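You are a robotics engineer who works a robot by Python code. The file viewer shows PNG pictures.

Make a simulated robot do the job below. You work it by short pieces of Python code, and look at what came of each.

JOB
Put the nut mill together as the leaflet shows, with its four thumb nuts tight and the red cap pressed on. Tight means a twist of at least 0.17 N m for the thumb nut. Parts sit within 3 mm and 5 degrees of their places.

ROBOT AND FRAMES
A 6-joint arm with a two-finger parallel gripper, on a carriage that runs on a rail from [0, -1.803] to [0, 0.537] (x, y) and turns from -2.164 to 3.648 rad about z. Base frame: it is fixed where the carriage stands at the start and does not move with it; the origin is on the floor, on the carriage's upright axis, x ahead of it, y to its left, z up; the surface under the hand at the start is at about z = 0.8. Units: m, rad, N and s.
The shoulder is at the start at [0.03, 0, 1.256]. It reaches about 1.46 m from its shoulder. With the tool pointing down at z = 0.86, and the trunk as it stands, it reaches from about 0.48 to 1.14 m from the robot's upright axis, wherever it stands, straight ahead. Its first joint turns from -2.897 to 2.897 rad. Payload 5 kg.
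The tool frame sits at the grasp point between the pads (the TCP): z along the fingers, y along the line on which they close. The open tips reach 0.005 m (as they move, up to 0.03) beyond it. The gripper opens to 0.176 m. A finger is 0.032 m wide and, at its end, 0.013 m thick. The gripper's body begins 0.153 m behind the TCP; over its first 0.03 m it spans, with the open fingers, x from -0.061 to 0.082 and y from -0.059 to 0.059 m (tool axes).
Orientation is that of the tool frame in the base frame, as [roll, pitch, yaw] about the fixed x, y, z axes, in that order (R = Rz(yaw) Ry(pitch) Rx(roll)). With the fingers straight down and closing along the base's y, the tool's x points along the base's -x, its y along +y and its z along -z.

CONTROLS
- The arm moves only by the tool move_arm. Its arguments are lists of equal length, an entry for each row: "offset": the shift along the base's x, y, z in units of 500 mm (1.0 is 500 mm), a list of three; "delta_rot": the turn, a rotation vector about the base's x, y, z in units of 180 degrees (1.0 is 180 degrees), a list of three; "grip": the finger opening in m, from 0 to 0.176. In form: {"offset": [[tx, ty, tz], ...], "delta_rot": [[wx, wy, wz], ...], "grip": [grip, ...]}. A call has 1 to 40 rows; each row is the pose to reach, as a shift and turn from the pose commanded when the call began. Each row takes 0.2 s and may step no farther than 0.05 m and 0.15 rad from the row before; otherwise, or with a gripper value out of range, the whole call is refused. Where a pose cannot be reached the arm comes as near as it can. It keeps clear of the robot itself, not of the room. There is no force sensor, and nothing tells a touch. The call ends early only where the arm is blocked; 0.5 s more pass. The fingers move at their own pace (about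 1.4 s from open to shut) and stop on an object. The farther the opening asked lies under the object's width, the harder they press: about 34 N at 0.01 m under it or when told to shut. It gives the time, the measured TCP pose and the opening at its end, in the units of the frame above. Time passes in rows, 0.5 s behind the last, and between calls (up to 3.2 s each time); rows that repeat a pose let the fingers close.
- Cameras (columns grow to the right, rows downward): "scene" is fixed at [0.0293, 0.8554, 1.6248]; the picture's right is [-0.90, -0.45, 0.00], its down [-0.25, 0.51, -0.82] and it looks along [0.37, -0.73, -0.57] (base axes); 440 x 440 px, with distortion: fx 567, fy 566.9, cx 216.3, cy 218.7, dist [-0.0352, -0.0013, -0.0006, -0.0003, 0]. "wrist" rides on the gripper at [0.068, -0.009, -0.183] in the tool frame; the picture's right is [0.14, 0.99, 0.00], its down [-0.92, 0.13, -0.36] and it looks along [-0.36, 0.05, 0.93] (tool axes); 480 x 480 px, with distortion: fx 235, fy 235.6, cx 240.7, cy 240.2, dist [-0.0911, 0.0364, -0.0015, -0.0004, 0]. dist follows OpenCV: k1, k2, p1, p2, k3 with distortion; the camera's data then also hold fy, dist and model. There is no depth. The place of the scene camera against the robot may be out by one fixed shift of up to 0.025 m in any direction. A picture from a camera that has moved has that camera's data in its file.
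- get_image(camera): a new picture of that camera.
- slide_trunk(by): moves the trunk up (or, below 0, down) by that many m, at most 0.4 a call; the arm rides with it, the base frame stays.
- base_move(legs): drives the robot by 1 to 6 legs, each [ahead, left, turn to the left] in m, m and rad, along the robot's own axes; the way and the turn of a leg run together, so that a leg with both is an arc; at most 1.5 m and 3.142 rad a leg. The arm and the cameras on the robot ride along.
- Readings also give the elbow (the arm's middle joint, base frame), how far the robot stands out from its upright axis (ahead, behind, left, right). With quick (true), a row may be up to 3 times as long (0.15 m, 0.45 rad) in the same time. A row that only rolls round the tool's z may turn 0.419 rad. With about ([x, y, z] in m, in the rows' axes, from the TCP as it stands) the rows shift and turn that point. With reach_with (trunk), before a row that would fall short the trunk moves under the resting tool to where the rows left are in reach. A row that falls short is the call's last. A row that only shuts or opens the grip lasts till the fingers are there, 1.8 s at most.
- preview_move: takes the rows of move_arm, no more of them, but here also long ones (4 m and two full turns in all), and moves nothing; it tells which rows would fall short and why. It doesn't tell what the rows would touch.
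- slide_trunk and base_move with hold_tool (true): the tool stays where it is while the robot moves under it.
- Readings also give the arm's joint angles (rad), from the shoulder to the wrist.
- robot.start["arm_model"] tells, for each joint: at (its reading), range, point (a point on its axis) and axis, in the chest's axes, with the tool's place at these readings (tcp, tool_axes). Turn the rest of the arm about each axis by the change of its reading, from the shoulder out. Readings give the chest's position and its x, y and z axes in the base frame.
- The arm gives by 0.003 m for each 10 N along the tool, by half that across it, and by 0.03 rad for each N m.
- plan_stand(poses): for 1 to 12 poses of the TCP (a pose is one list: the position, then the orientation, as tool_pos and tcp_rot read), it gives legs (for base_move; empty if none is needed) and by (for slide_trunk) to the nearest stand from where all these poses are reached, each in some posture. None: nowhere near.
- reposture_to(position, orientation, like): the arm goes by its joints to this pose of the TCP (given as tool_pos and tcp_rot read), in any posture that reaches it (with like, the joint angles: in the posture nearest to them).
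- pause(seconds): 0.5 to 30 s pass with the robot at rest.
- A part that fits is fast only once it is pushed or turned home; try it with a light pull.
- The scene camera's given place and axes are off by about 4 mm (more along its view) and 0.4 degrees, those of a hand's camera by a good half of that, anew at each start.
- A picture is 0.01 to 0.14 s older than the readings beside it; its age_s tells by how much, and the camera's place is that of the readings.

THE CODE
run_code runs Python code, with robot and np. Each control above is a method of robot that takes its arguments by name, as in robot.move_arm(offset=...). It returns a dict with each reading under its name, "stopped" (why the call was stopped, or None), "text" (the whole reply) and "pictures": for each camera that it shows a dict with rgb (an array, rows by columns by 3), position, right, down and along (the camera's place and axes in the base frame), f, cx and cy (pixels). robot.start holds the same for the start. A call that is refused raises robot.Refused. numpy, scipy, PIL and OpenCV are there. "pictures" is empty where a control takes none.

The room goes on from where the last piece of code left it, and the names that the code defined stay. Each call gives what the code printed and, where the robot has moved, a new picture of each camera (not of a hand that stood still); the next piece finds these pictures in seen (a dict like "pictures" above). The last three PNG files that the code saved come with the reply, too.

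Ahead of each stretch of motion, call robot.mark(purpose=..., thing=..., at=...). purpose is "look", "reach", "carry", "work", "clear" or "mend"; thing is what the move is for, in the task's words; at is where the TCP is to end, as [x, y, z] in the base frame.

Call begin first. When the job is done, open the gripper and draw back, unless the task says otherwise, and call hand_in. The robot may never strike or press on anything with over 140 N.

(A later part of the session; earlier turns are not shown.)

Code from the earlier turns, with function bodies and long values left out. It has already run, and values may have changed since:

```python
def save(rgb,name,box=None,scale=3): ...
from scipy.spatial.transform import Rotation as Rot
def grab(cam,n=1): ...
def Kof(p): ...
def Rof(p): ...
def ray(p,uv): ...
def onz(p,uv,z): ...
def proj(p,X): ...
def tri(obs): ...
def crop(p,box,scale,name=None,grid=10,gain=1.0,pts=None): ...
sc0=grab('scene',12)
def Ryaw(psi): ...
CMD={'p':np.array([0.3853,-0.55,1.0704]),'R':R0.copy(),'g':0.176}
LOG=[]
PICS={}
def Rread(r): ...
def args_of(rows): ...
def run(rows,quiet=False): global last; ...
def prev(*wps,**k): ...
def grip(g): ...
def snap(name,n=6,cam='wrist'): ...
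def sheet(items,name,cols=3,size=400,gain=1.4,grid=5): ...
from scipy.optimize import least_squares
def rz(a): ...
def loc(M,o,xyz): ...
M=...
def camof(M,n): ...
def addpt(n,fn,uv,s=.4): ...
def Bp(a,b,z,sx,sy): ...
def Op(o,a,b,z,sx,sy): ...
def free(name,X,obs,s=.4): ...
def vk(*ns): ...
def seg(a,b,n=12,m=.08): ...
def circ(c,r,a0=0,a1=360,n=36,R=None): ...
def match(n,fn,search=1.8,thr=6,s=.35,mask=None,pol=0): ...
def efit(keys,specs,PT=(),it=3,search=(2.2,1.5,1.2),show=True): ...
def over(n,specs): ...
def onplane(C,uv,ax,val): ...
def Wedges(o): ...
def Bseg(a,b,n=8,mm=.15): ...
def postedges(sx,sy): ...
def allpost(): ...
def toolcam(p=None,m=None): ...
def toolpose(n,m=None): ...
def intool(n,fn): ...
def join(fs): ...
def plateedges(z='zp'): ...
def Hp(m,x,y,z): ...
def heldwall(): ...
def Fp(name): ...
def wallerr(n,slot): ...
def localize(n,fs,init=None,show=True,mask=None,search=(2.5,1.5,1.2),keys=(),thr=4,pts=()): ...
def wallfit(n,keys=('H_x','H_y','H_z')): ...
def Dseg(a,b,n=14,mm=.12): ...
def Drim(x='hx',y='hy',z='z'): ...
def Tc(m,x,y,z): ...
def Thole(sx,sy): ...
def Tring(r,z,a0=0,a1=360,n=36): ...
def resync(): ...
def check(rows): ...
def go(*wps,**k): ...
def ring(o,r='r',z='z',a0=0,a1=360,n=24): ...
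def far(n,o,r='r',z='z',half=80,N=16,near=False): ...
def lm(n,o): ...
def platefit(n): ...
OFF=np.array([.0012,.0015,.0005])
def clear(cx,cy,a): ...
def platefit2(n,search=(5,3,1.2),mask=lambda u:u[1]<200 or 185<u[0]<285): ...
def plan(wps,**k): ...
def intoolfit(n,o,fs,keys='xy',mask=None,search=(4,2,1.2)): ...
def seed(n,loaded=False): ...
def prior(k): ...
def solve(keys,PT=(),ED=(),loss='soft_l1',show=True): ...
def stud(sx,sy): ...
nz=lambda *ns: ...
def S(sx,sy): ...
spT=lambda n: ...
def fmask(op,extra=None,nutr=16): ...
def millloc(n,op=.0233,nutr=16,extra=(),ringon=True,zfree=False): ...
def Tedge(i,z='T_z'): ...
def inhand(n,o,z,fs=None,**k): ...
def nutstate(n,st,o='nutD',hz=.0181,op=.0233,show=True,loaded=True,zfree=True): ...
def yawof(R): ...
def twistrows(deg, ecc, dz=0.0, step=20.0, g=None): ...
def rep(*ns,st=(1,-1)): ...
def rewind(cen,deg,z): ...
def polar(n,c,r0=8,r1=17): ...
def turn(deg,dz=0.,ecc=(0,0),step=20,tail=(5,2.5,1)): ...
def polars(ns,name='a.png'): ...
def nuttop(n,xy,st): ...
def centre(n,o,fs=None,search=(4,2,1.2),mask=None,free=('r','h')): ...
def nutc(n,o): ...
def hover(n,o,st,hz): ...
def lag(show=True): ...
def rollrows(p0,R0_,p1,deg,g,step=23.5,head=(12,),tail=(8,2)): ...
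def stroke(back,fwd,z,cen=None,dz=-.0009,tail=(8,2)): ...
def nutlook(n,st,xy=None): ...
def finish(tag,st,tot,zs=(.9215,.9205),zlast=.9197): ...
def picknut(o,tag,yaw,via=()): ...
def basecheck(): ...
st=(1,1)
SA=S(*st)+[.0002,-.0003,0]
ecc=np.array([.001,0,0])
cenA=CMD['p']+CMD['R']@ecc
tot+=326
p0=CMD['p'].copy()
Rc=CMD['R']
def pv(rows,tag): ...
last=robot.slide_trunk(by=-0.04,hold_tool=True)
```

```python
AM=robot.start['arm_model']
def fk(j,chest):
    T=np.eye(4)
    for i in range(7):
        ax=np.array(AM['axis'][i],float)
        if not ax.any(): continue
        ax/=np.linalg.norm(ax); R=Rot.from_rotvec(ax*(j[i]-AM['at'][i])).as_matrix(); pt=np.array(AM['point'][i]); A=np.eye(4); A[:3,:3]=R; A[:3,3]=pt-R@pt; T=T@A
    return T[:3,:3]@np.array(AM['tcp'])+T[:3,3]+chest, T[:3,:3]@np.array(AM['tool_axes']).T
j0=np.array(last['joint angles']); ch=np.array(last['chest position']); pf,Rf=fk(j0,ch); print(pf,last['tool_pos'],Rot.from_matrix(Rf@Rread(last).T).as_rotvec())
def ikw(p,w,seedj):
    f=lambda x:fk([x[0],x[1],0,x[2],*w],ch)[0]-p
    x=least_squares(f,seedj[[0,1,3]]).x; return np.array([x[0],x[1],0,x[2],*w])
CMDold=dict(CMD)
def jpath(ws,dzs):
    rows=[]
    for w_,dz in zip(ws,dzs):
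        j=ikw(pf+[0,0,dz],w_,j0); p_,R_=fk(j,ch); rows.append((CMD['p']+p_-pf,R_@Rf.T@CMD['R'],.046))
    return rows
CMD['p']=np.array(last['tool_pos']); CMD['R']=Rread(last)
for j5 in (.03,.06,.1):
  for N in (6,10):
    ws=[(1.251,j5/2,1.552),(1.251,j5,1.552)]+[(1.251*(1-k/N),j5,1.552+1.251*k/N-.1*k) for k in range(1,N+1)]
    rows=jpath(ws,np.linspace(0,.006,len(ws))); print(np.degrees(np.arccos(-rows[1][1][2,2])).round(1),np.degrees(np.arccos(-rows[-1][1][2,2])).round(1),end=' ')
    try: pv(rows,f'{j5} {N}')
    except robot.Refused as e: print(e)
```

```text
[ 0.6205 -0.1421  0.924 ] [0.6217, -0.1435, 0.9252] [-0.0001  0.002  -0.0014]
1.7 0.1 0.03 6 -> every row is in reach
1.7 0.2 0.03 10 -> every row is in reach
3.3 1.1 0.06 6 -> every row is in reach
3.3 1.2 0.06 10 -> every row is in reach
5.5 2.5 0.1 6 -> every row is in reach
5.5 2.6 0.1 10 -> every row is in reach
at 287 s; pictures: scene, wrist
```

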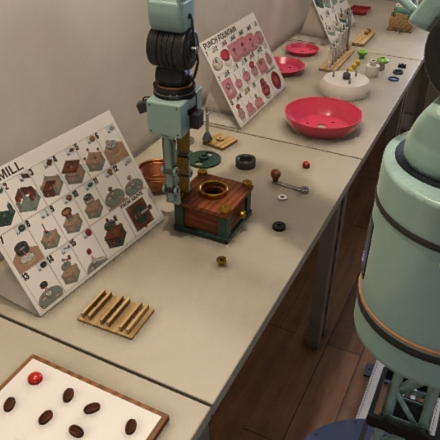

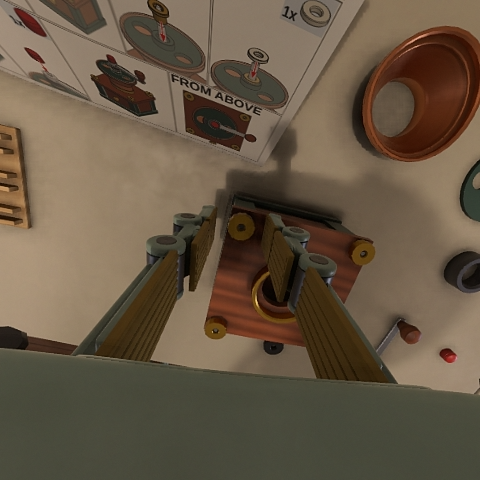

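```python
j5=.06;N=8
ws=[(1.251,j5/2,1.552),(1.251,j5,1.552)]+[(1.251*(1-k/N),j5,1.552+1.251*k/N-.12*k) for k in range(1,N+1)]
rows=jpath(ws,np.linspace(0,.006,len(ws))); assert check(rows); run(rows)
if abs(last['joint angles'][4])<.4 and last['joint angles'][5]>.03:
    last=robot.slide_trunk(by=-0.15,hold_tool=True); print(last['text'])
    print(np.array(last['tool_pos'])-CMD['p'],Rot.from_matrix(Rread(last)@CMD['R'].T).as_rotvec())
```

```text
t 289.8 rows 10 pos [0.6208, -0.1433, 0.9327] err mm [-0.9  0.2  1.5] rot mrad [-2.5 -3.5  0.8] open 0.0451 j [0.237, 0.937, 0.0, 2.164, 0.005, 0.054, 1.838] chest z 1.385  
time: 292.5
tool_pos: [0.6204, -0.1446, 0.9309]
tcp_rot: [-3.126, 0.004, 1.063]
opening: 0.0451
joint angles: [0.237, 0.695, 0.0, 2.19, 0.0, 0.271, 1.843]
elbow: [0.471, -0.1072, 1.7058]
trunk travel left (down, up): [-0.202, 0.148]
robot x, y, heading: [0.0016, -0.0017, -0.001]
stands out: [0.695, 0.247, 0.767, 2.033]
chest position: [0.0, 0.0001, 1.2381]
chest axes: [[1.0, 0.0, 0.0001], [0.0, 1.0, 0.0], [-0.0001, 0.0, 1.0]]
[-0.0013 -0.0011 -0.0003] [-0.0025 -0.0035  0.0008]
at 292 s; pictures: scene, wrist
```

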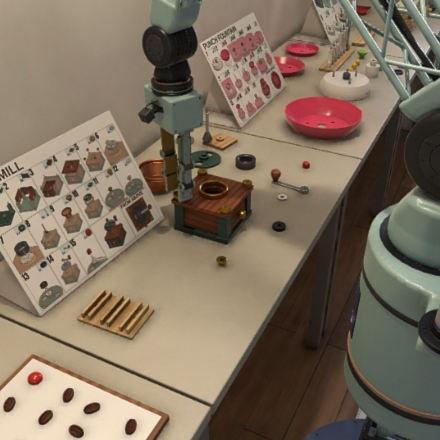

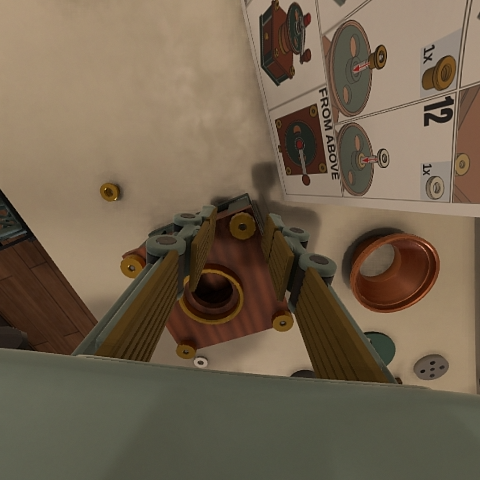

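```python
resync(); CMD['g']=.046
y0=yawof(CMD['R']); q=cenA.copy(); q[2]=.923; q[:2]+=[.0003,0]
rows=rollrows(CMD['p'],Ryaw(y0),q,150-y0,.046,head=(6,14),tail=(10,3)); assert check(rows); run(rows)
n='nA7'; nutlook(n,st,SA[:2]); lag(); seed(n,True); print(Rot.from_matrix(toolpose(n)[1]@CMD['R'].T).as_rotvec()); millloc(n,.046)
M['nutA_x'],M['nutA_y'],M['nutA_z']=SA[0],SA[1],.9031; d,q,pts=nutc(n,'nutA')
```

```text
resync [ 0.6206 -0.1439  0.9311] [-0.014   0.0135 -2.0791]
t 296.3 rows 15 pos [0.6247, -0.1418, 0.9224] err mm [ 0.9  0.8 -0.6] rot mrad [0.5 2.  2.6] open 0.0451 j [0.236, 0.709, 0.0, 2.194, -0.002, 0.241, -2.855] chest z 1.2381  
nA7 nut top z 902.8 side -0.46 tool-nut [ 2.2238  1.4781 19.2002]
  tool-cmd [ 2.4  1.8 -1.8]
  lag mrad cam 4.7 read 2.6 joints 2.9
[0.0007 0.0017 0.0036]
rms 1.59 n 111 
nutA in tool mm [-1.45  2.76 18.8 ] world delta [ -2.55  -1.68 -18.81] tool [ 0.6262 -0.1407  0.9219] {}
at 296 s; pictures: scene, wrist
```

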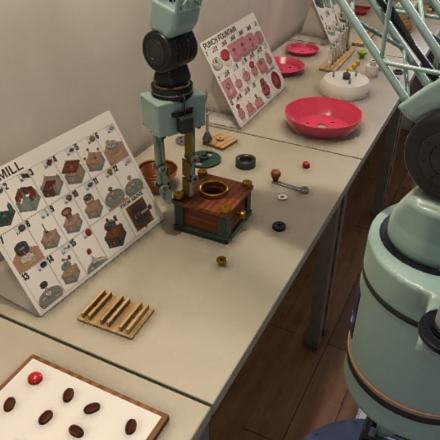

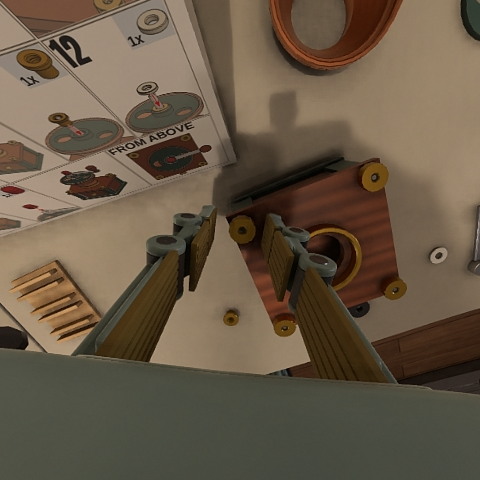

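```python
q=CMD['p']+[-.0022,-.0014,0]
rows=[(q,CMD['R'],.035),(q,CMD['R'],0.0)]+rollrows(q,CMD['R'],q+[0,0,-.0009],-328,0.0)
assert check(rows); run(rows); L=lag(); tot=324+328; nutlook('nA8',st,SA[:2])
```

```text
t 301.4 rows 19 pos [0.6226, -0.1439, 0.9207] err mm [ 1.   0.1 -1.4] rot mrad [-2.7  3.9 -1.9] open 0.0249 j [0.236, 0.709, 0.0, 2.197, -0.017, 0.239, 2.889] chest z 1.238  
  lag mrad cam -1.6 read -1.9 joints -1.8
nA8 nut top z 901.5 side -0.99 tool-nut [ 0.3149 -0.7558 18.0089]
  tool-cmd [ 2.7  1.  -2.1]
at 301 s; pictures: scene, wrist
```

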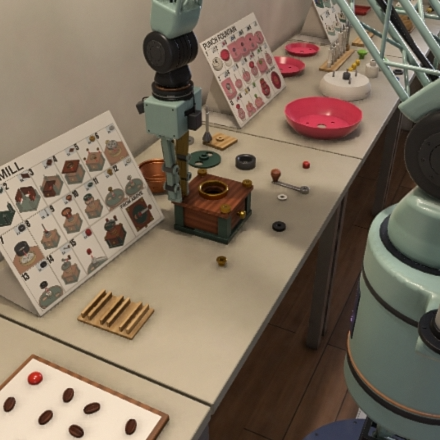

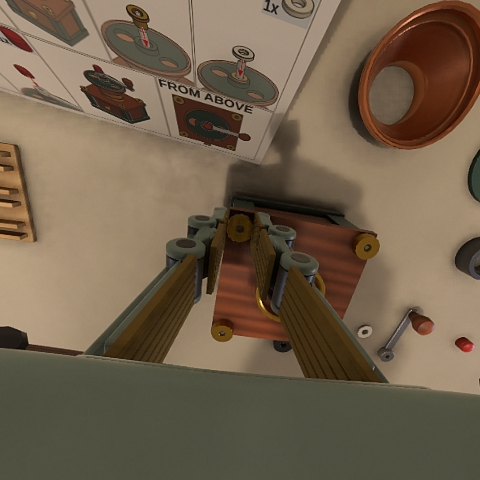

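```python
CMD['p']=CMD['p']+[.0009,.0006,-.0013]
tot=finish('nA',st,tot)
```

```text
t 311.4 rows 35 pos [0.6222, -0.1448, 0.9207] err mm [-0.3 -1.4  0.1] rot mrad [-0.7  3.  -6.9] open 0.0228 j [0.239, 0.709, 0.0, 2.197, 0.0, 0.236, 2.876] chest z 1.238  
  lag mrad cam -7.4 read -6.9 joints -8.3
nA980 nut top z 900.3 side -1.52 tool-nut [ 0.8332 -1.2609 16.4345]
  tool-cmd [ 2.1 -0.2 -2.2]
t 321.1 rows 35 pos [0.6238, -0.1445, 0.9204] err mm [ 1.3 -1.1  0.8] rot mrad [ 0.7 -4.  -4.9] open 0.0228 j [0.239, 0.71, 0.0, 2.199, 0.005, 0.229, 2.869] chest z 1.238  
  lag mrad cam -5.7 read -4.9 joints -6.2
nA1308 nut top z 898.3 side -1.54 tool-nut [ 1.4711 -1.1674 15.8632]
  tool-cmd [ 2.7 -0.1 -1.7]
t 329.0 rows 28 pos [0.6239, -0.1443, 0.9201] err mm [ 1.4 -0.9  0.8] rot mrad [-6.6  4.  -3.6] open 0.0242 j [0.234, 0.712, 0.0, 2.196, -0.03, 0.236, -0.201] chest z 1.2372  
  lag mrad cam -4.6 read -3.6 joints -3.8
t 330.3 rows 5 pos [0.6214, -0.1448, 0.9193] err mm [-1.1 -1.4  0.1] rot mrad [1.  0.4 7.4] open 0.0233 j [0.237, 0.712, 0.0, 2.199, -0.007, 0.232, 0.532] chest z 1.2372  
  lag mrad cam 7.5 read 7.4 joints 5.8
t 331.5 rows 5 pos [0.6219, -0.1446, 0.9193] err mm [-0.6 -1.2  0.2] rot mrad [2.  0.5 5.3] open 0.0233 j [0.239, 0.712, 0.0, 2.199, 0.009, 0.23, 1.283] chest z 1.2372  
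  lag mrad cam 6.1 read 5.3 joints 5.1
t 332.8 rows 5 pos [0.6225, -0.143, 0.9188] err mm [ 0.   0.4 -0.2] rot mrad [-10.    9.8   8.2] open 0.0236 j [0.232, 0.714, 0.0, 2.192, -0.047, 0.244, 2.108] chest z 1.2372  
  lag mrad cam 9.7 read 8.2 joints 9.4
nA1590 nut top z 901.0 side -1.20 tool-nut [ 1.2224 -0.2157 15.2672]
  tool-cmd [ 2.5  0.8 -1.7]
total 1590 lag 0.009115142908915366
at 333 s; pictures: scene, wrist
```

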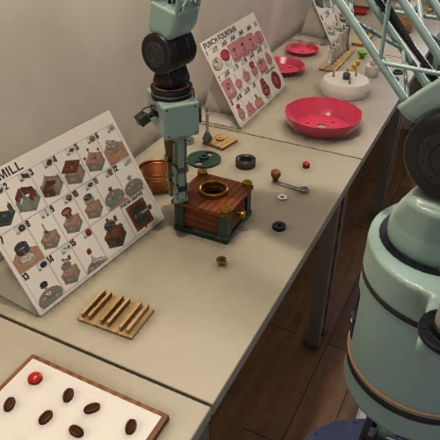

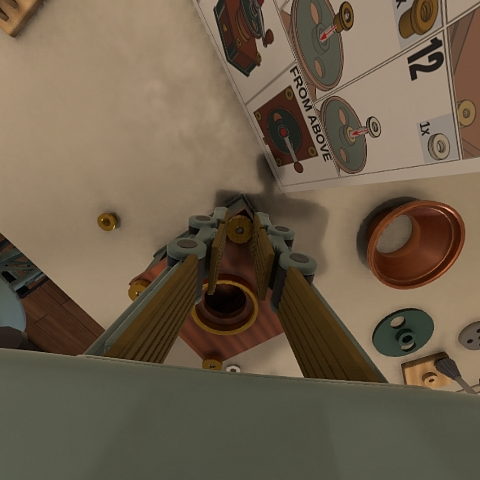

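```python
robot.mark(purpose='clear',thing='thumb nut',at=[CMD['p'][0],CMD['p'][1],.955])
grip(.042); lag(); n='nA9'; p=snap(n); seed(n); millloc(n,.042); basecheck()
sheet([(p,(430,355),50),(PICS['nD11'],(45,290),50),(PICS['nD3'],(380,60),65),(PICS['nD22'],(62,80),62)],'a.png',cols=2,size=650)
a=PICS['w3a']['rgb']; crop(np.ascontiguousarray(np.rot90(a,-1)),(170,0,330,130),7,'b.png',grid=0,gain=1.3)
```

```text
t 333.4 rows 1 pos [0.6214, -0.1426, 0.9191] err mm [-1.1  0.8  0.1] rot mrad [-2.5 -1.3 -1.8] open 0.0416 j [0.237, 0.71, 0.0, 2.203, -0.005, 0.227, 2.072] chest z 1.2372  
  lag mrad cam 1.2 read -1.8 joints -0.3
rms 1.32 n 78 
base from its first place: mm [1.  0.9] deg 0.83
at 333 s; pictures: scene, wrist, a.png, b.png
```

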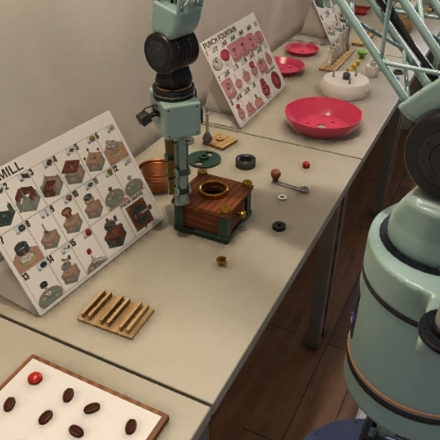

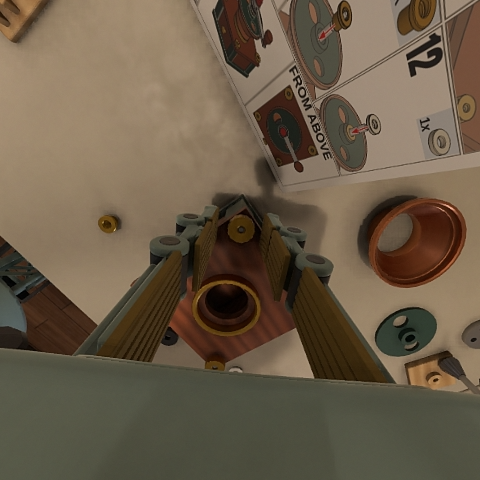

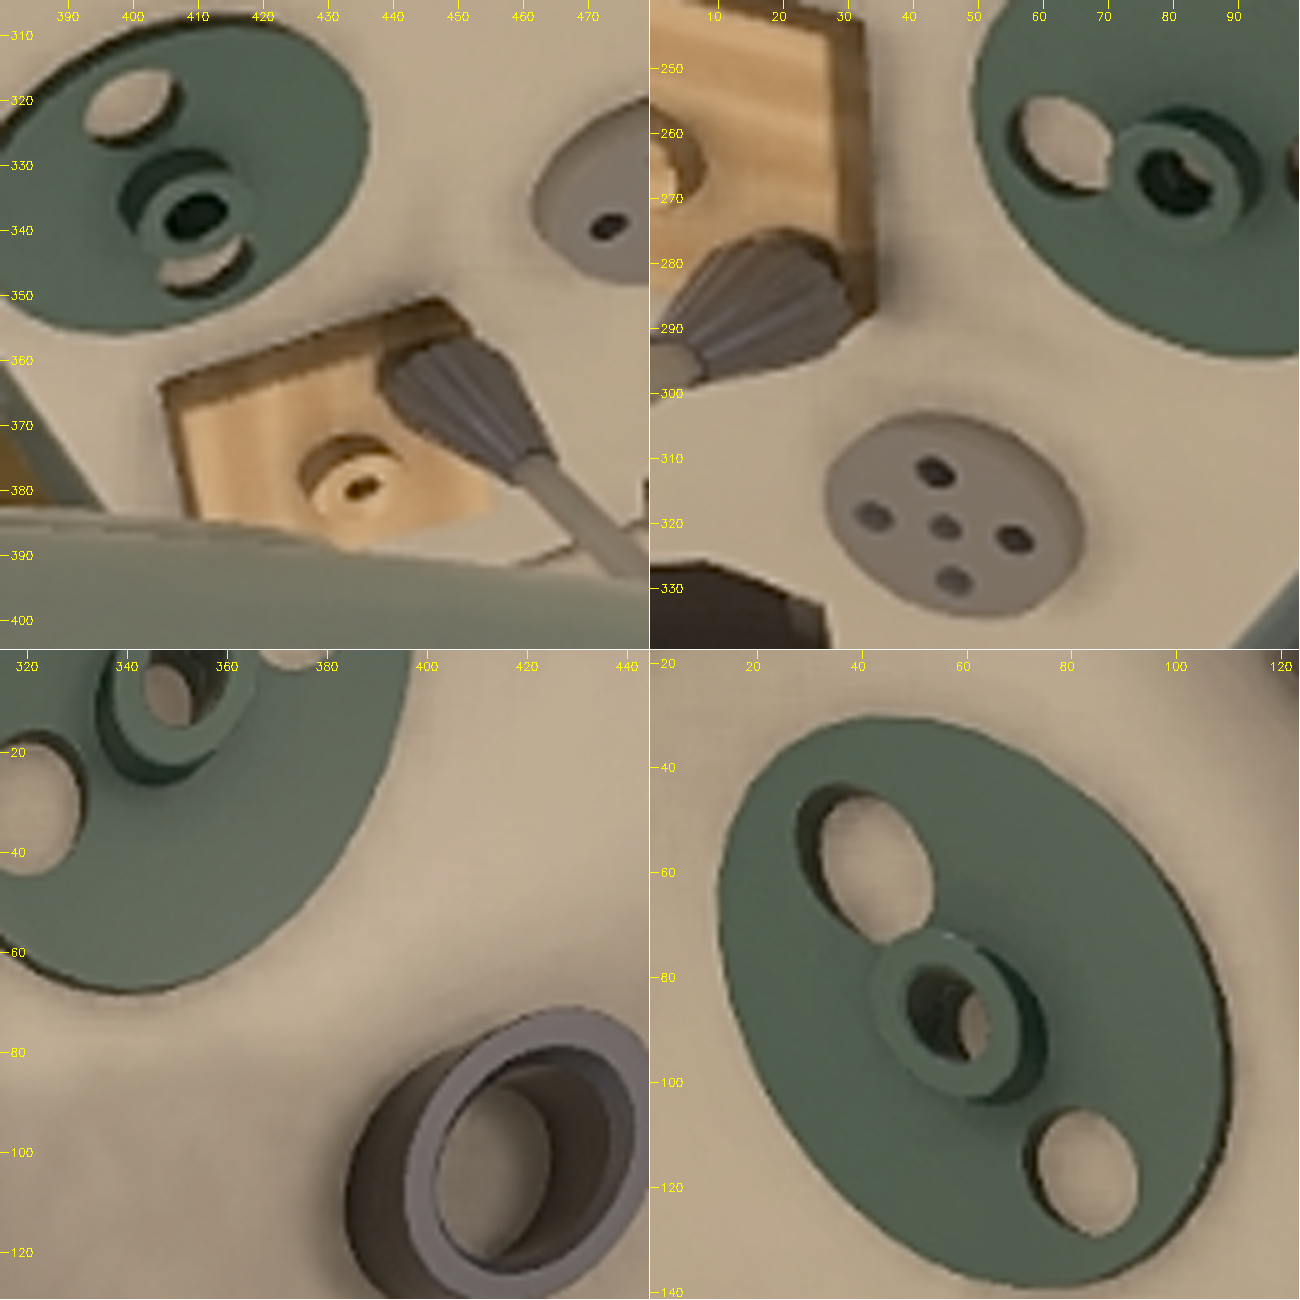

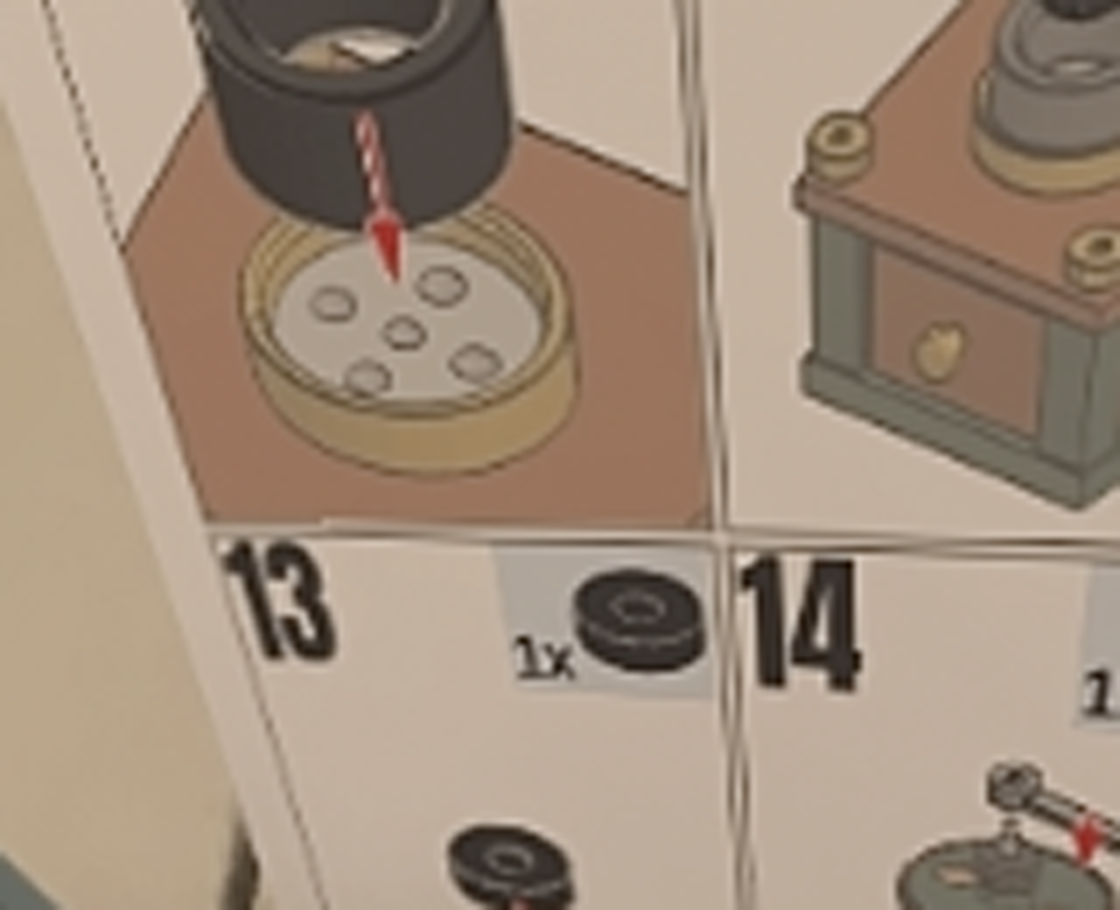

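```python
def views_of(o,z=None,marg=25,names=None):
    out=[]
    for n,p in PICS.items():
        if n.startswith('s') or (names and n not in names): continue
        u=proj(camof(M,n),Fp(o)(M)); c=(Fp(o)(M)-camof(M,n)['position'])@Rof(p)
        if c[2]>0.45*np.linalg.norm(c) and marg<u[0]<480-marg and marg<u[1]<345 and fmask(p['read']['opening'])(u): out.append(n)
    return out
M.update(sieve_r=.029,sieve_z=.808,sieve_h=.0035,sieve_a=0.,sieve_d=.016,sieve_h2=.004,lid_r=.05,lid_z=.807,lid_zb=.817,lid_rb=.014,lid_h=.0075,lid_a=np.pi/2,lid_d=.031,lid_h2=.012,
         burr_x=.643,burr_y=-.495,burr_z=.828,burr_r=.03,burr_h=.023)
X,e=tri([(camof(M,'w2c'),(67.5,213.5)),(camof(M,'sc0'),(245,158.3)),(camof(M,'w0'),(244.3,294.6))]); print(X,e); M['burr_x'],M['burr_y'],M['burr_z']=X
for o in ('sieve','lid','burr'): print(o,views_of(o))
def holes_of(o,k,z='z'): return [lambda m,i=i:circ(np.array([m[o+'_x']+m[o+'_d']*np.cos(m[o+'_a']+i*2*np.pi/k),m[o+'_y']+m[o+'_d']*np.sin(m[o+'_a']+i*2*np.pi/k),m[o+'_'+z]]),m[o+'_h2'],n=12) for i in range(k)]
C=camof(M,'nD11'); print([ (onz(C,uv,.808)-onz(C,(45,320.6),.808))*1e3 for uv in [(43.5,312),(55.7,322.4),(46.3,328.8),(34,319)]],onz(C,(45,320.6),.808))
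print([onz(C,uv,.807) for uv in [(63,262),(106,268)]])
```

```text
[ 0.6102 -0.5079  0.8223] [array([0.9, 1. ]), array([ 0.5, -0.1]), array([-0.1, -0. ])]
sieve ['w2c', 'w2d', 'nD11', 'nD12']
lid ['w0', 'w2c', 'w2d', 'w2e', 'w2f', 'w3c', 'nD1', 'nD2', 'nD6', 'nD7', 'nD9', 'nD10', 'nD11', 'nD12', 'nD13', 'nD15', 'nD16', 'nD17', 'nD19', 'nD21', 'nD22', 'nD23', 'nA1', 'nA2', 'nA1590', 'nA9']
burr ['w0', 'b1', 'w2c', 'w2d', 'w2e', 'w2f', 'nD3', 'nD4', 'nD5', 'nD6', 'nD7', 'nD8', 'nD9', 'nD10', 'nD11', 'nD12', 'nD13', 'nD15', 'nD16', 'nD17', 'nD18', 'nD19', 'nD20', 'nD21', 'nC1594', 'nB5', 'nB6', 'nB982', 'nB1310', 'nB1592', 'nB9', 'nB10', 'nA1', 'nA2']
[array([-17.7796,   1.5584,   0.    ]), array([ 1.5971, 17.5711,  0.    ]), array([17.6087, -1.7881,  0.    ]), array([ -1.1836, -17.9908,   0.    ])] [ 0.8478 -0.5683  0.808 ]
[array([ 0.7341, -0.5164,  0.807 ]), array([ 0.7368, -0.4519,  0.807 ])]
at 333 s; pictures: none, as the robot has not moved
```

```python
def fm(n): return fmask(PICS[n]['read']['opening'])
M.update(sieve_x=.8478,sieve_y=-.5683,sieve_a=np.radians(-5),sieve_d=.0178,lid_x=.7355,lid_y=-.484,lid_a=np.radians(87.6),lid_d=.032)
ns=['w2c','w2d','nD11','nD12','nA1590']
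sp=[(n,join([far(n,'sieve'),ring('sieve','h',n=12)]+holes_of('sieve',4)),dict(mask=fm(n))) for n in ns]+[('sc0',join([far('sc0','sieve')]+holes_of('sieve',4)))]
efit(['sieve_'+k for k in ('x','y','z','r','h','h2','d','a')],sp,search=(3,2,1.2))
M['sieve_zb']=.8025; spb=[(n,far(n,'sieve',z='zb',near=True,half=50),dict(mask=fm(n))) for n in ns+[]]; efit(['sieve_zb'],spb,search=(2,1.5,1.2)); spS=sp+spb
ns=['w2c','nD1','nD6','nD11','nD13','nD15','nD17','nD22','nA1','nA9']
spL=[(n,join([far(n,'lid'),ring('lid','h','zb',n=12),far(n,'lid','rb','zb',N=10)]+[lambda m,f=f:f(m) for f in holes_of('lid',2)]),dict(mask=fm(n))) for n in ns]
efit(['lid_'+k for k in ('x','y','z','r','h','h2','d','a','zb','rb')],spL,search=(4,2,1.2))
M['lid_z0']=.8025; spb=[(n,far(n,'lid',z='z0',near=True,half=50),dict(mask=fm(n))) for n in ns]; efit(['lid_z0'],spb,search=(2,1.5,1.2),); spL+=spb
ns=['w2c','nD3','nD6','nD11','nD13','nD15','nD17','nB5','nB9','nA1']
spB=[(n,join([far(n,'burr'),ring('burr','h')]),dict(mask=fm(n))) for n in ns]
efit(['burr_'+k for k in ('x','y','z','r','h')],spB,search=(5,3,1.2))
M['burr_z0']=.8025; spb=[(n,far(n,'burr',z='z0',near=True,half=50),dict(mask=fm(n))) for n in ns]; efit(['burr_z0'],spb,search=(3,1.5,1.2),); spB+=spb
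it=lambda n,o,h,sp:(PICS[n],proj(camof(M,n),Fp(o)(M)),h,over(n,sp))
sheet([it('nD11','sieve',26,spS),it('nA1590','sieve',26,spS),it('nD22','lid',62,spL),it('nA1','lid',50,spL),it('nA1','burr',42,spB),it('nD6','burr',45,spB)],'a.png',cols=3,size=520)
```

```text
rms 1.67 n 347 sieve_x=853.0±0.3, sieve_y=-573.6±0.4, sieve_z=802.7±0.3, sieve_r=30.4±0.2, sieve_h=3.5±0.1, sieve_h2=4.6±0.1, sieve_d=18.3±0.1, sieve_a=-93.8±5.2
rms 1.58 n 58 sieve_zb=801.6±0.1
rms 1.6 n 570 lid_x=734.1±0.0, lid_y=-481.3±0.1, lid_z=806.3±0.1, lid_r=53.0±0.1, lid_h=8.2±0.1, lid_h2=11.3±0.0, lid_d=32.3±0.1, lid_a=1556.1±1.9, lid_zb=818.1±0.1, lid_rb=14.5±0.1
rms 1.64 n 147 lid_z0=805.6±0.1
rms 1.59 n 338 burr_x=609.7±0.0, burr_y=-507.1±0.0, burr_z=826.3±0.1, burr_r=29.5±0.1, burr_h=22.6±0.0
rms 1.37 n 145 burr_z0=802.5±0.1
at 333 s; pictures: a.png
```

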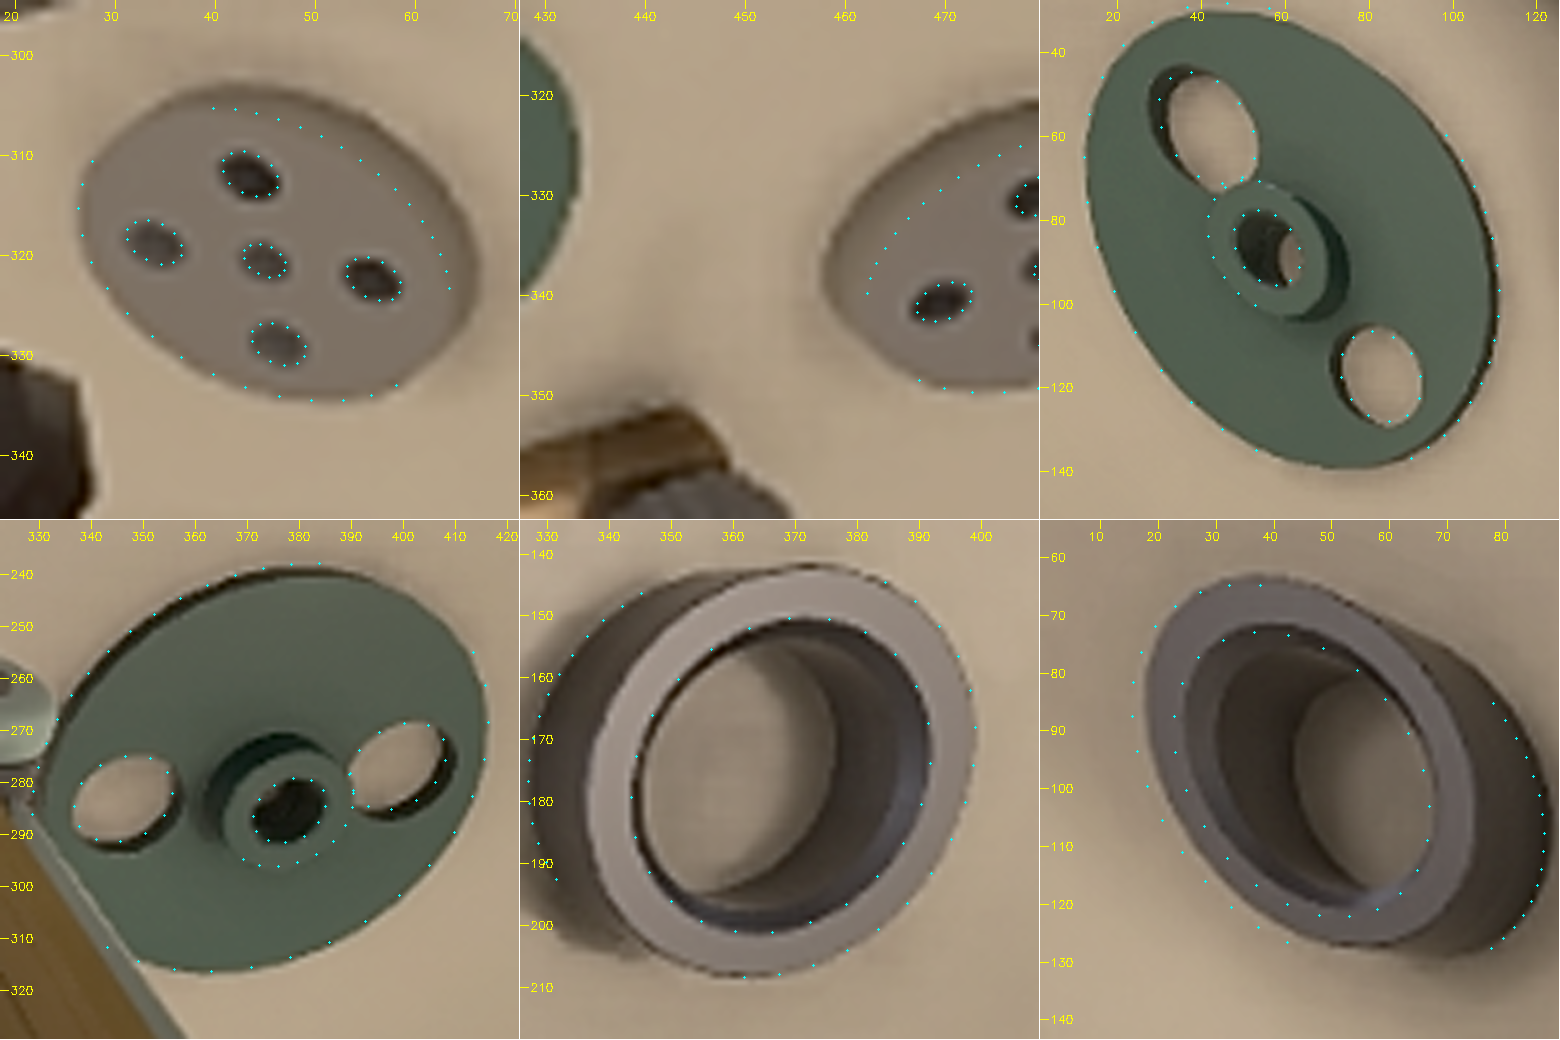

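```python
Cs=camof(M,'sc0')
X,e=tri([(Cs,(206.6,131.5)),(camof(M,'w0'),(205.6,352.6)),(camof(M,'w2c'),(27,310.5)),(camof(M,'nA9'),(461,375.5))]); print('cone top',X,e)
zs=np.arange(.80,.96,.005); U=proj(Cs,np.c_[np.full(len(zs),X[0]),np.full(len(zs),X[1]),zs]); print([(round(z,3),u.round(1).tolist()) for z,u in zip(zs[::2],U[::2])])
crop(sc0,(190,95,240,155),16,'a.png',gain=1.2,grid=5,pts=U[::2])
print('wall foot',onz(Cs,[(183,120),(165,134),(150,147)],.8025))
```

```text
cone top [ 0.7758 -0.5798  0.8422] [array([ 0.4, -0.3]), array([-1.2,  0.9]), array([3.9, 0.1]), array([-1.5,  0.6])]
[(np.float64(0.8), [207.1, 143.3]), (np.float64(0.81), [207.1, 140.4]), (np.float64(0.82), [207.1, 137.6]), (np.float64(0.83), [207.0, 134.7]), (np.float64(0.84), [207.0, 131.8]), (np.float64(0.85), [206.9, 128.9]), (np.float64(0.86), [206.9, 126.0]), (np.float64(0.87), [206.8, 123.0]), (np.float64(0.88), [206.8, 120.1]), (np.float64(0.89), [206.8, 117.1]), (np.float64(0.9), [206.7, 114.1]), (np.float64(0.91), [206.7, 111.1]), (np.float64(0.92), [206.6, 108.0]), (np.float64(0.93), [206.6, 105.0]), (np.float64(0.94), [206.5, 101.9]), (np.float64(0.95), [206.5, 98.8])]
wall foot [[ 0.9267 -0.6907  0.8025]
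 [ 0.9266 -0.5721  0.8025]
 [ 0.9218 -0.4736  0.8025]]
at 333 s; pictures: a.png
```

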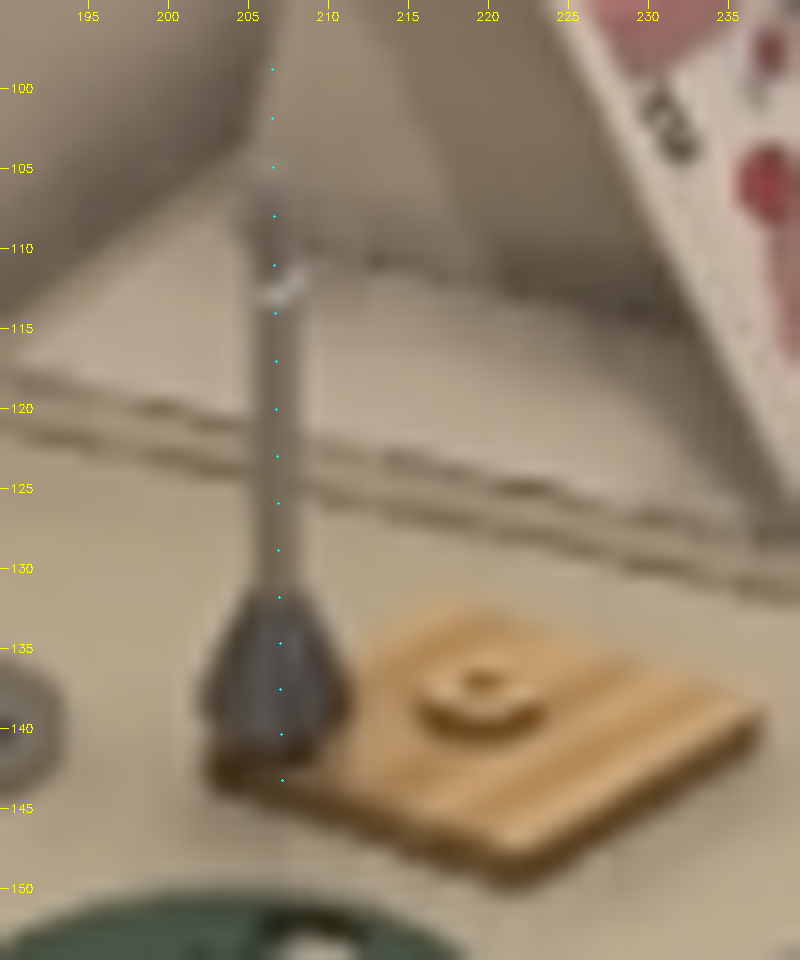

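```python
seen_=set()
for c,r in LOG:
    y=round(yawof(c['R']))
    if abs(y)<20 and (y,round(c['p'][0],2)) not in seen_: seen_.add((y,round(c['p'][0],2))); print(y,r['tool_pos'],r['joint angles'][0],round(r['stands out'][0]-r['tool_pos'][0],3))
for n in ('nD3','nD6','nA1'):
    pass
def line(n,x,z=.8025): return proj(camof(M,n),[[x,y,z] for y in np.arange(-.7,-.15,.02)])
sheet([(PICS['nD3'],(60,60),60,line('nD3',.925)),(PICS['nD6'],(70,310),70,line('nD6',.925)),(PICS['d3'],(430,380),50,line('d3',.925)),(sc0,(150,130),60,line('sc0',.925))],'a.png',cols=2,size=600)
```

```text
0 [0.5596, -0.1994, 0.9602] 0.36 0.062
-14 [0.5849, -0.0219, 0.8825] 0.04 0.063
0 [0.4362, -0.1706, 0.9221] 0.4 0.185
0 [0.6722, -0.2857, 0.8559] 0.421 0.067
18 [0.628, -0.2688, 0.9233] 0.426 0.063
-2 [0.6248, -0.2672, 0.9197] 0.428 0.065
-4 [0.4993, -0.1463, 0.921] 0.302 0.149
5 [0.3696, -0.3953, 0.8505] 0.862 0.135
-16 [0.4993, -0.2706, 0.92] 0.527 0.103
-15 [0.6397, -0.63, 0.855] 0.805 0.072
0 [0.6239, -0.1443, 0.9201] 0.234 0.061
at 333 s; pictures: a.png
```

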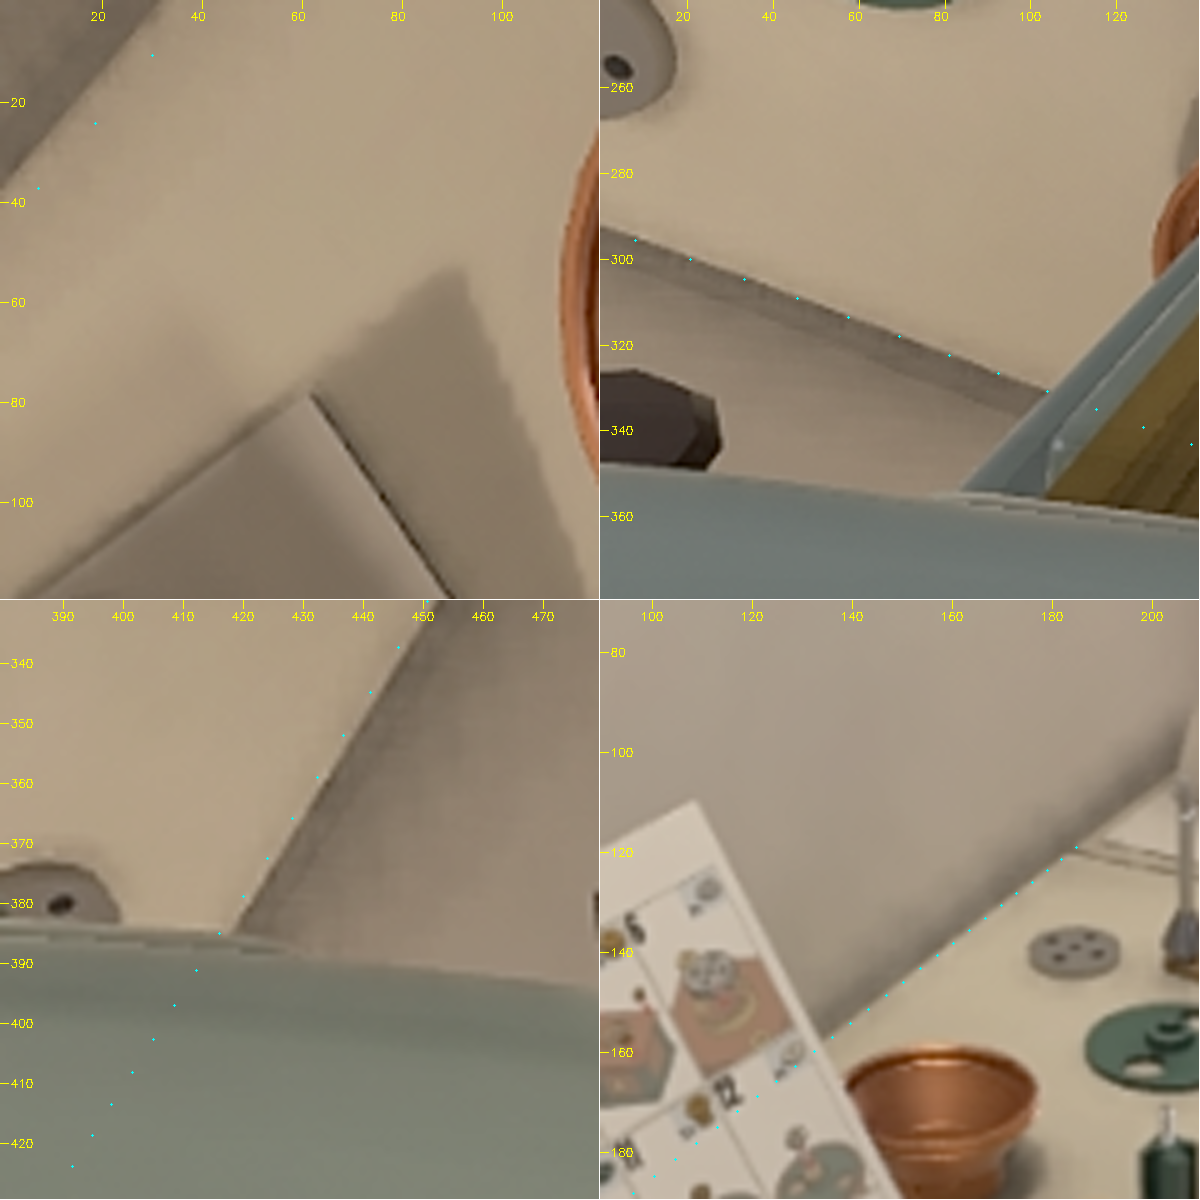

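```python
M.update(sieve_x=.849,sieve_y=-.569,sieve_z=.808,sieve_r=.03,sieve_h=.0035,sieve_h2=.0046,sieve_d=.018)
tg=np.array([.841,-.569,.862])-OFF; c=CMD['p'].copy()
robot.mark(purpose='reach',thing='sieve disc',at=[.842,-.569,.833])
go(dict(p=[c[0],c[1],.96]),dict(p=[.66,-.27,.965],yaw=-85,w=.148),dict(p=[.80,-.45,.955],yaw=-5,g=.085,w=.148),dict(p=tg+[0,0,.045],yaw=0),dict(p=tg,v=.02),rad=.025)
n='s_1'.replace('s_','v'); p=snap(n); seed(n); print(last['stands out'],(toolpose(n)[0]-CMD['p'])*1e3)
sp=[(n,join([far(n,'sieve'),ring('sieve','h',n=12)]+holes_of('sieve',4)))]
efit(['sieve_'+k for k in ('x','y','r','h','h2','d','a')],sp,search=(5,2.5,1.2))
sheet([(p,(240,205),50,over(n,sp)),(p,(225,150),60),(grab('scene',6),(195,125),35)],'a.png',cols=3,size=560)
```

```text
t 338.7 rows 24 pos [0.8378, -0.5696, 0.8612] err mm [-2.   0.9 -0.3] rot mrad [ 1.6  2.  -4.6] open 0.0851 j [0.614, 1.133, 0.0, 1.161, 0.002, 0.85, -0.611] chest z 1.2381  
[0.91, 0.247, 0.767, 2.033] [ 0.1633  1.7165 -0.0975]
rms 1.37 n 63 sieve_x=848.1±0.1, sieve_y=-568.0±0.1, sieve_r=30.3±0.2, sieve_h=3.4±0.3, sieve_h2=0.3±0.1, sieve_d=17.8±0.1, sieve_a=-84.5±5.8
at 339 s; pictures: scene, wrist, a.png
```

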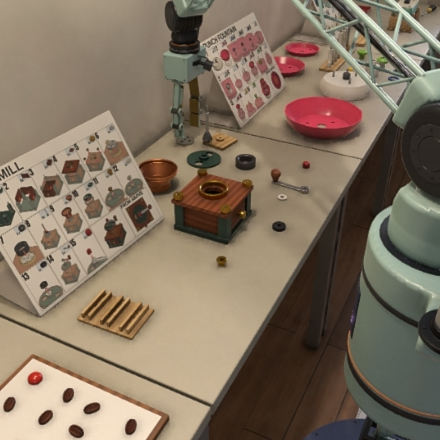

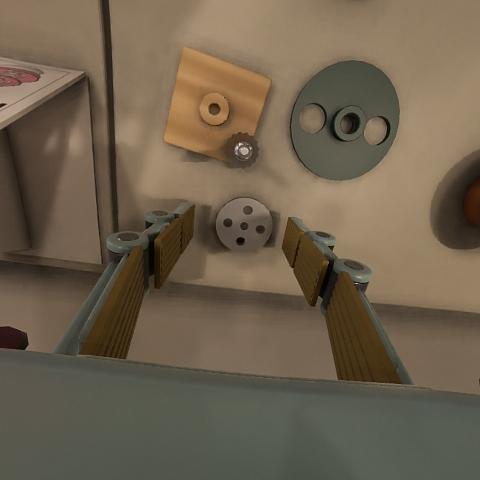

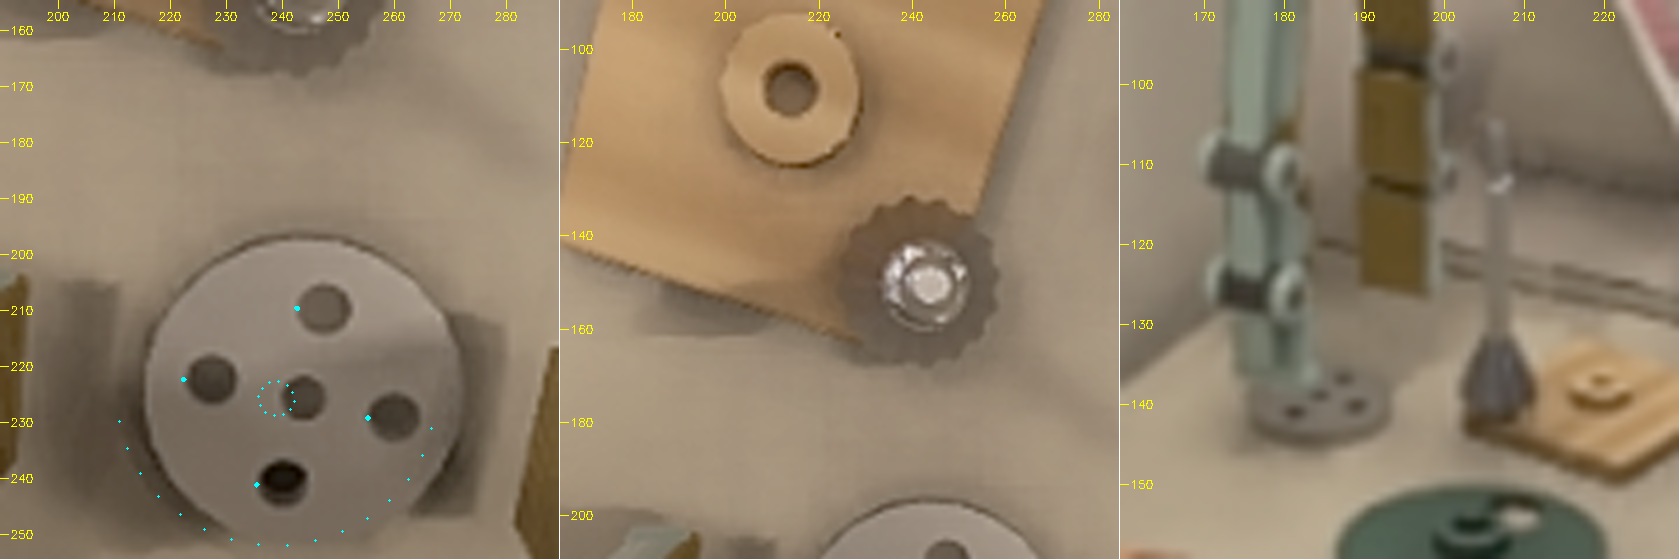

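```python
n='v1'; X=onz(camof(M,n),(244,225.7),.808); M.update(sieve_x=X[0],sieve_y=X[1],sieve_r=.03,sieve_h=.004,sieve_h2=.0048,sieve_d=.018,sieve_a=np.radians(-5))
sp=[(n,join([far(n,'sieve'),ring('sieve','h',n=12)]+holes_of('sieve',4)))]
efit(['sieve_'+k for k in ('x','y','r','h','h2','d','a')],sp,search=(2,1.5,1.2))
PICS['v1b']=grab('wrist',16)
sheet([(p,(244,222),36,over(n,sp)),(PICS['v1b'],(243,150),20),(grab('scene',16),(206,122),24)],'a.png',cols=3,size=600,gain=1.2)
print(toolpose(n)[0],onz(camof(M,n),(244,150.4),.93),onz(camof(M,n),(241.8,149.8),.817))
# scale check of the height: lid and stand
spl=[(n,join([far(n,'lid'),ring('lid','h','zb',n=12),far(n,'lid','rb','zb',N=10)]+holes_of('lid',2)))]
efit(['lid_x','lid_y','lid_a','lid_r','lid_d','lid_h2','lid_h','lid_rb'],spl,search=(3,2,1.2))
```

```text
rms 0.46 n 81 sieve_x=847.4±0.1, sieve_y=-562.9±0.1, sieve_r=30.1±0.1, sieve_h=4.3±0.1, sieve_h2=4.8±0.1, sieve_d=17.6±0.1, sieve_a=-83.0±4.5
[ 0.84   -0.5688  0.8614] [ 0.7729 -0.5752  0.93  ] [ 0.7727 -0.5752  0.817 ]
rms 1.01 n 68 lid_x=736.1±0.1, lid_y=-482.0±0.1, lid_a=1570.2±3.9, lid_r=52.3±0.1, lid_d=32.4±0.1, lid_h2=12.3±0.1, lid_h=9.0±0.1, lid_rb=13.9±0.1
at 339 s; pictures: a.png
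```

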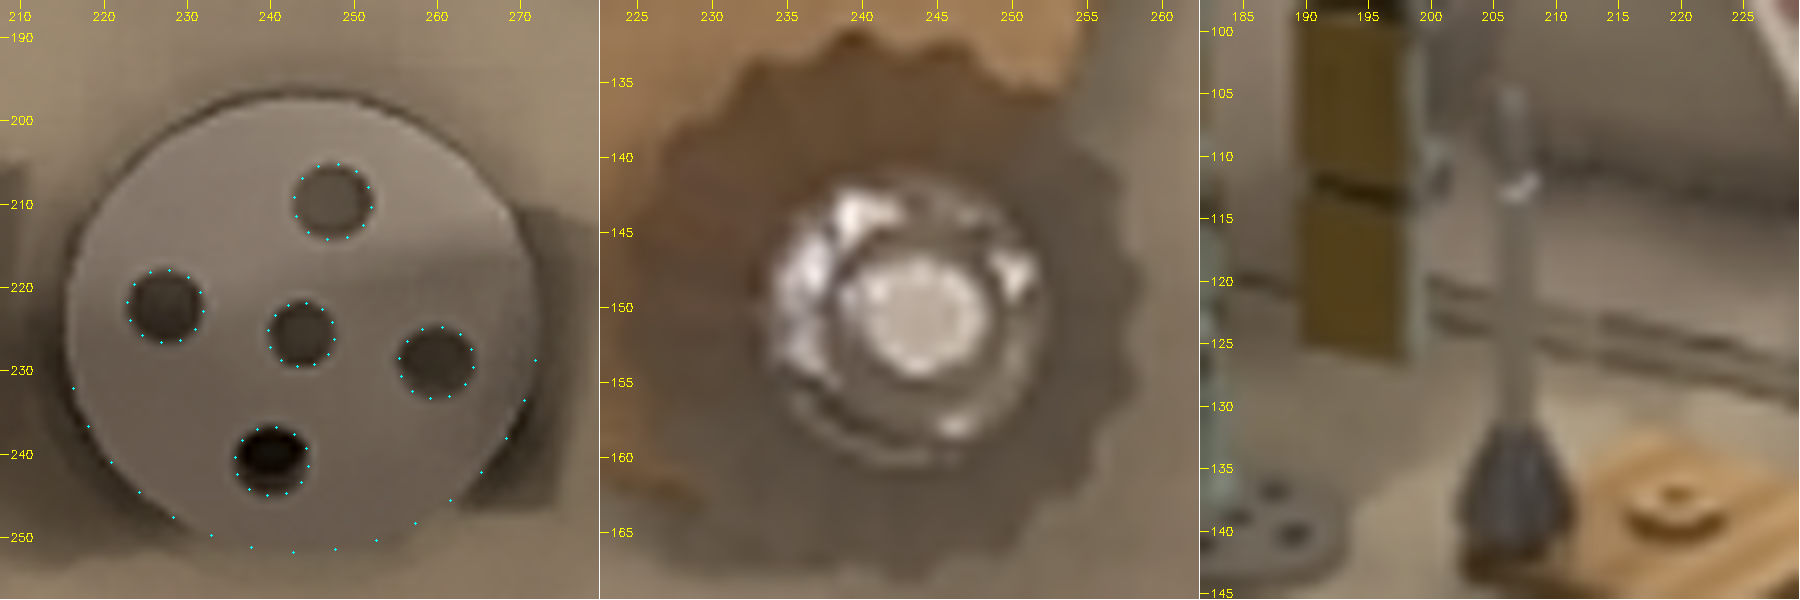

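```python
t,R=toolpose('v1'); sc=grab('scene',16); PICS['sc8']=sc
M['tipz']=.028
sp=[('sc8',lambda m:seg(t+R@[.016,-.0425,m['tipz']],t+R@[-.016,-.0425,m['tipz']],8,.2))]
efit(['tipz'],sp,search=(2,1.5,1))
# same for the sieve's far and near rims, to tie the scene camera to this spot
M['tmp_x'],M['tmp_y'],M['tmp_z'],M['tmp_r']=M['sieve_x'],M['sieve_y'],.808,.03
sp2=[('sc0',far('sc0','tmp'))]; efit(['tmp_z'],sp2,search=(2,1.5,1)); zt_=M['tmp_z']; M['tmp_z']=.8025
sp3=[('sc0',far('sc0','tmp',near=True,half=60))]; efit(['tmp_z'],sp3,search=(2,1.5,1))
print('tip z',t[2]-M['tipz'],'sieve top',zt_,'sieve bottom',M['tmp_z'])
sheet([(sc,(188,132),16,over('sc8',sp))],'a.png',cols=1,size=600)
```

```text
rms 0.13 n 9 tipz=29.0±0.5
rms 0.67 n 17 tmp_z=805.6±0.4
rms 0.37 n 17 tmp_z=798.7±0.3
tip z 0.8324485505984384 sieve top 0.8055877000422371 sieve bottom 0.7986656647346596
at 339 s; pictures: a.png
```

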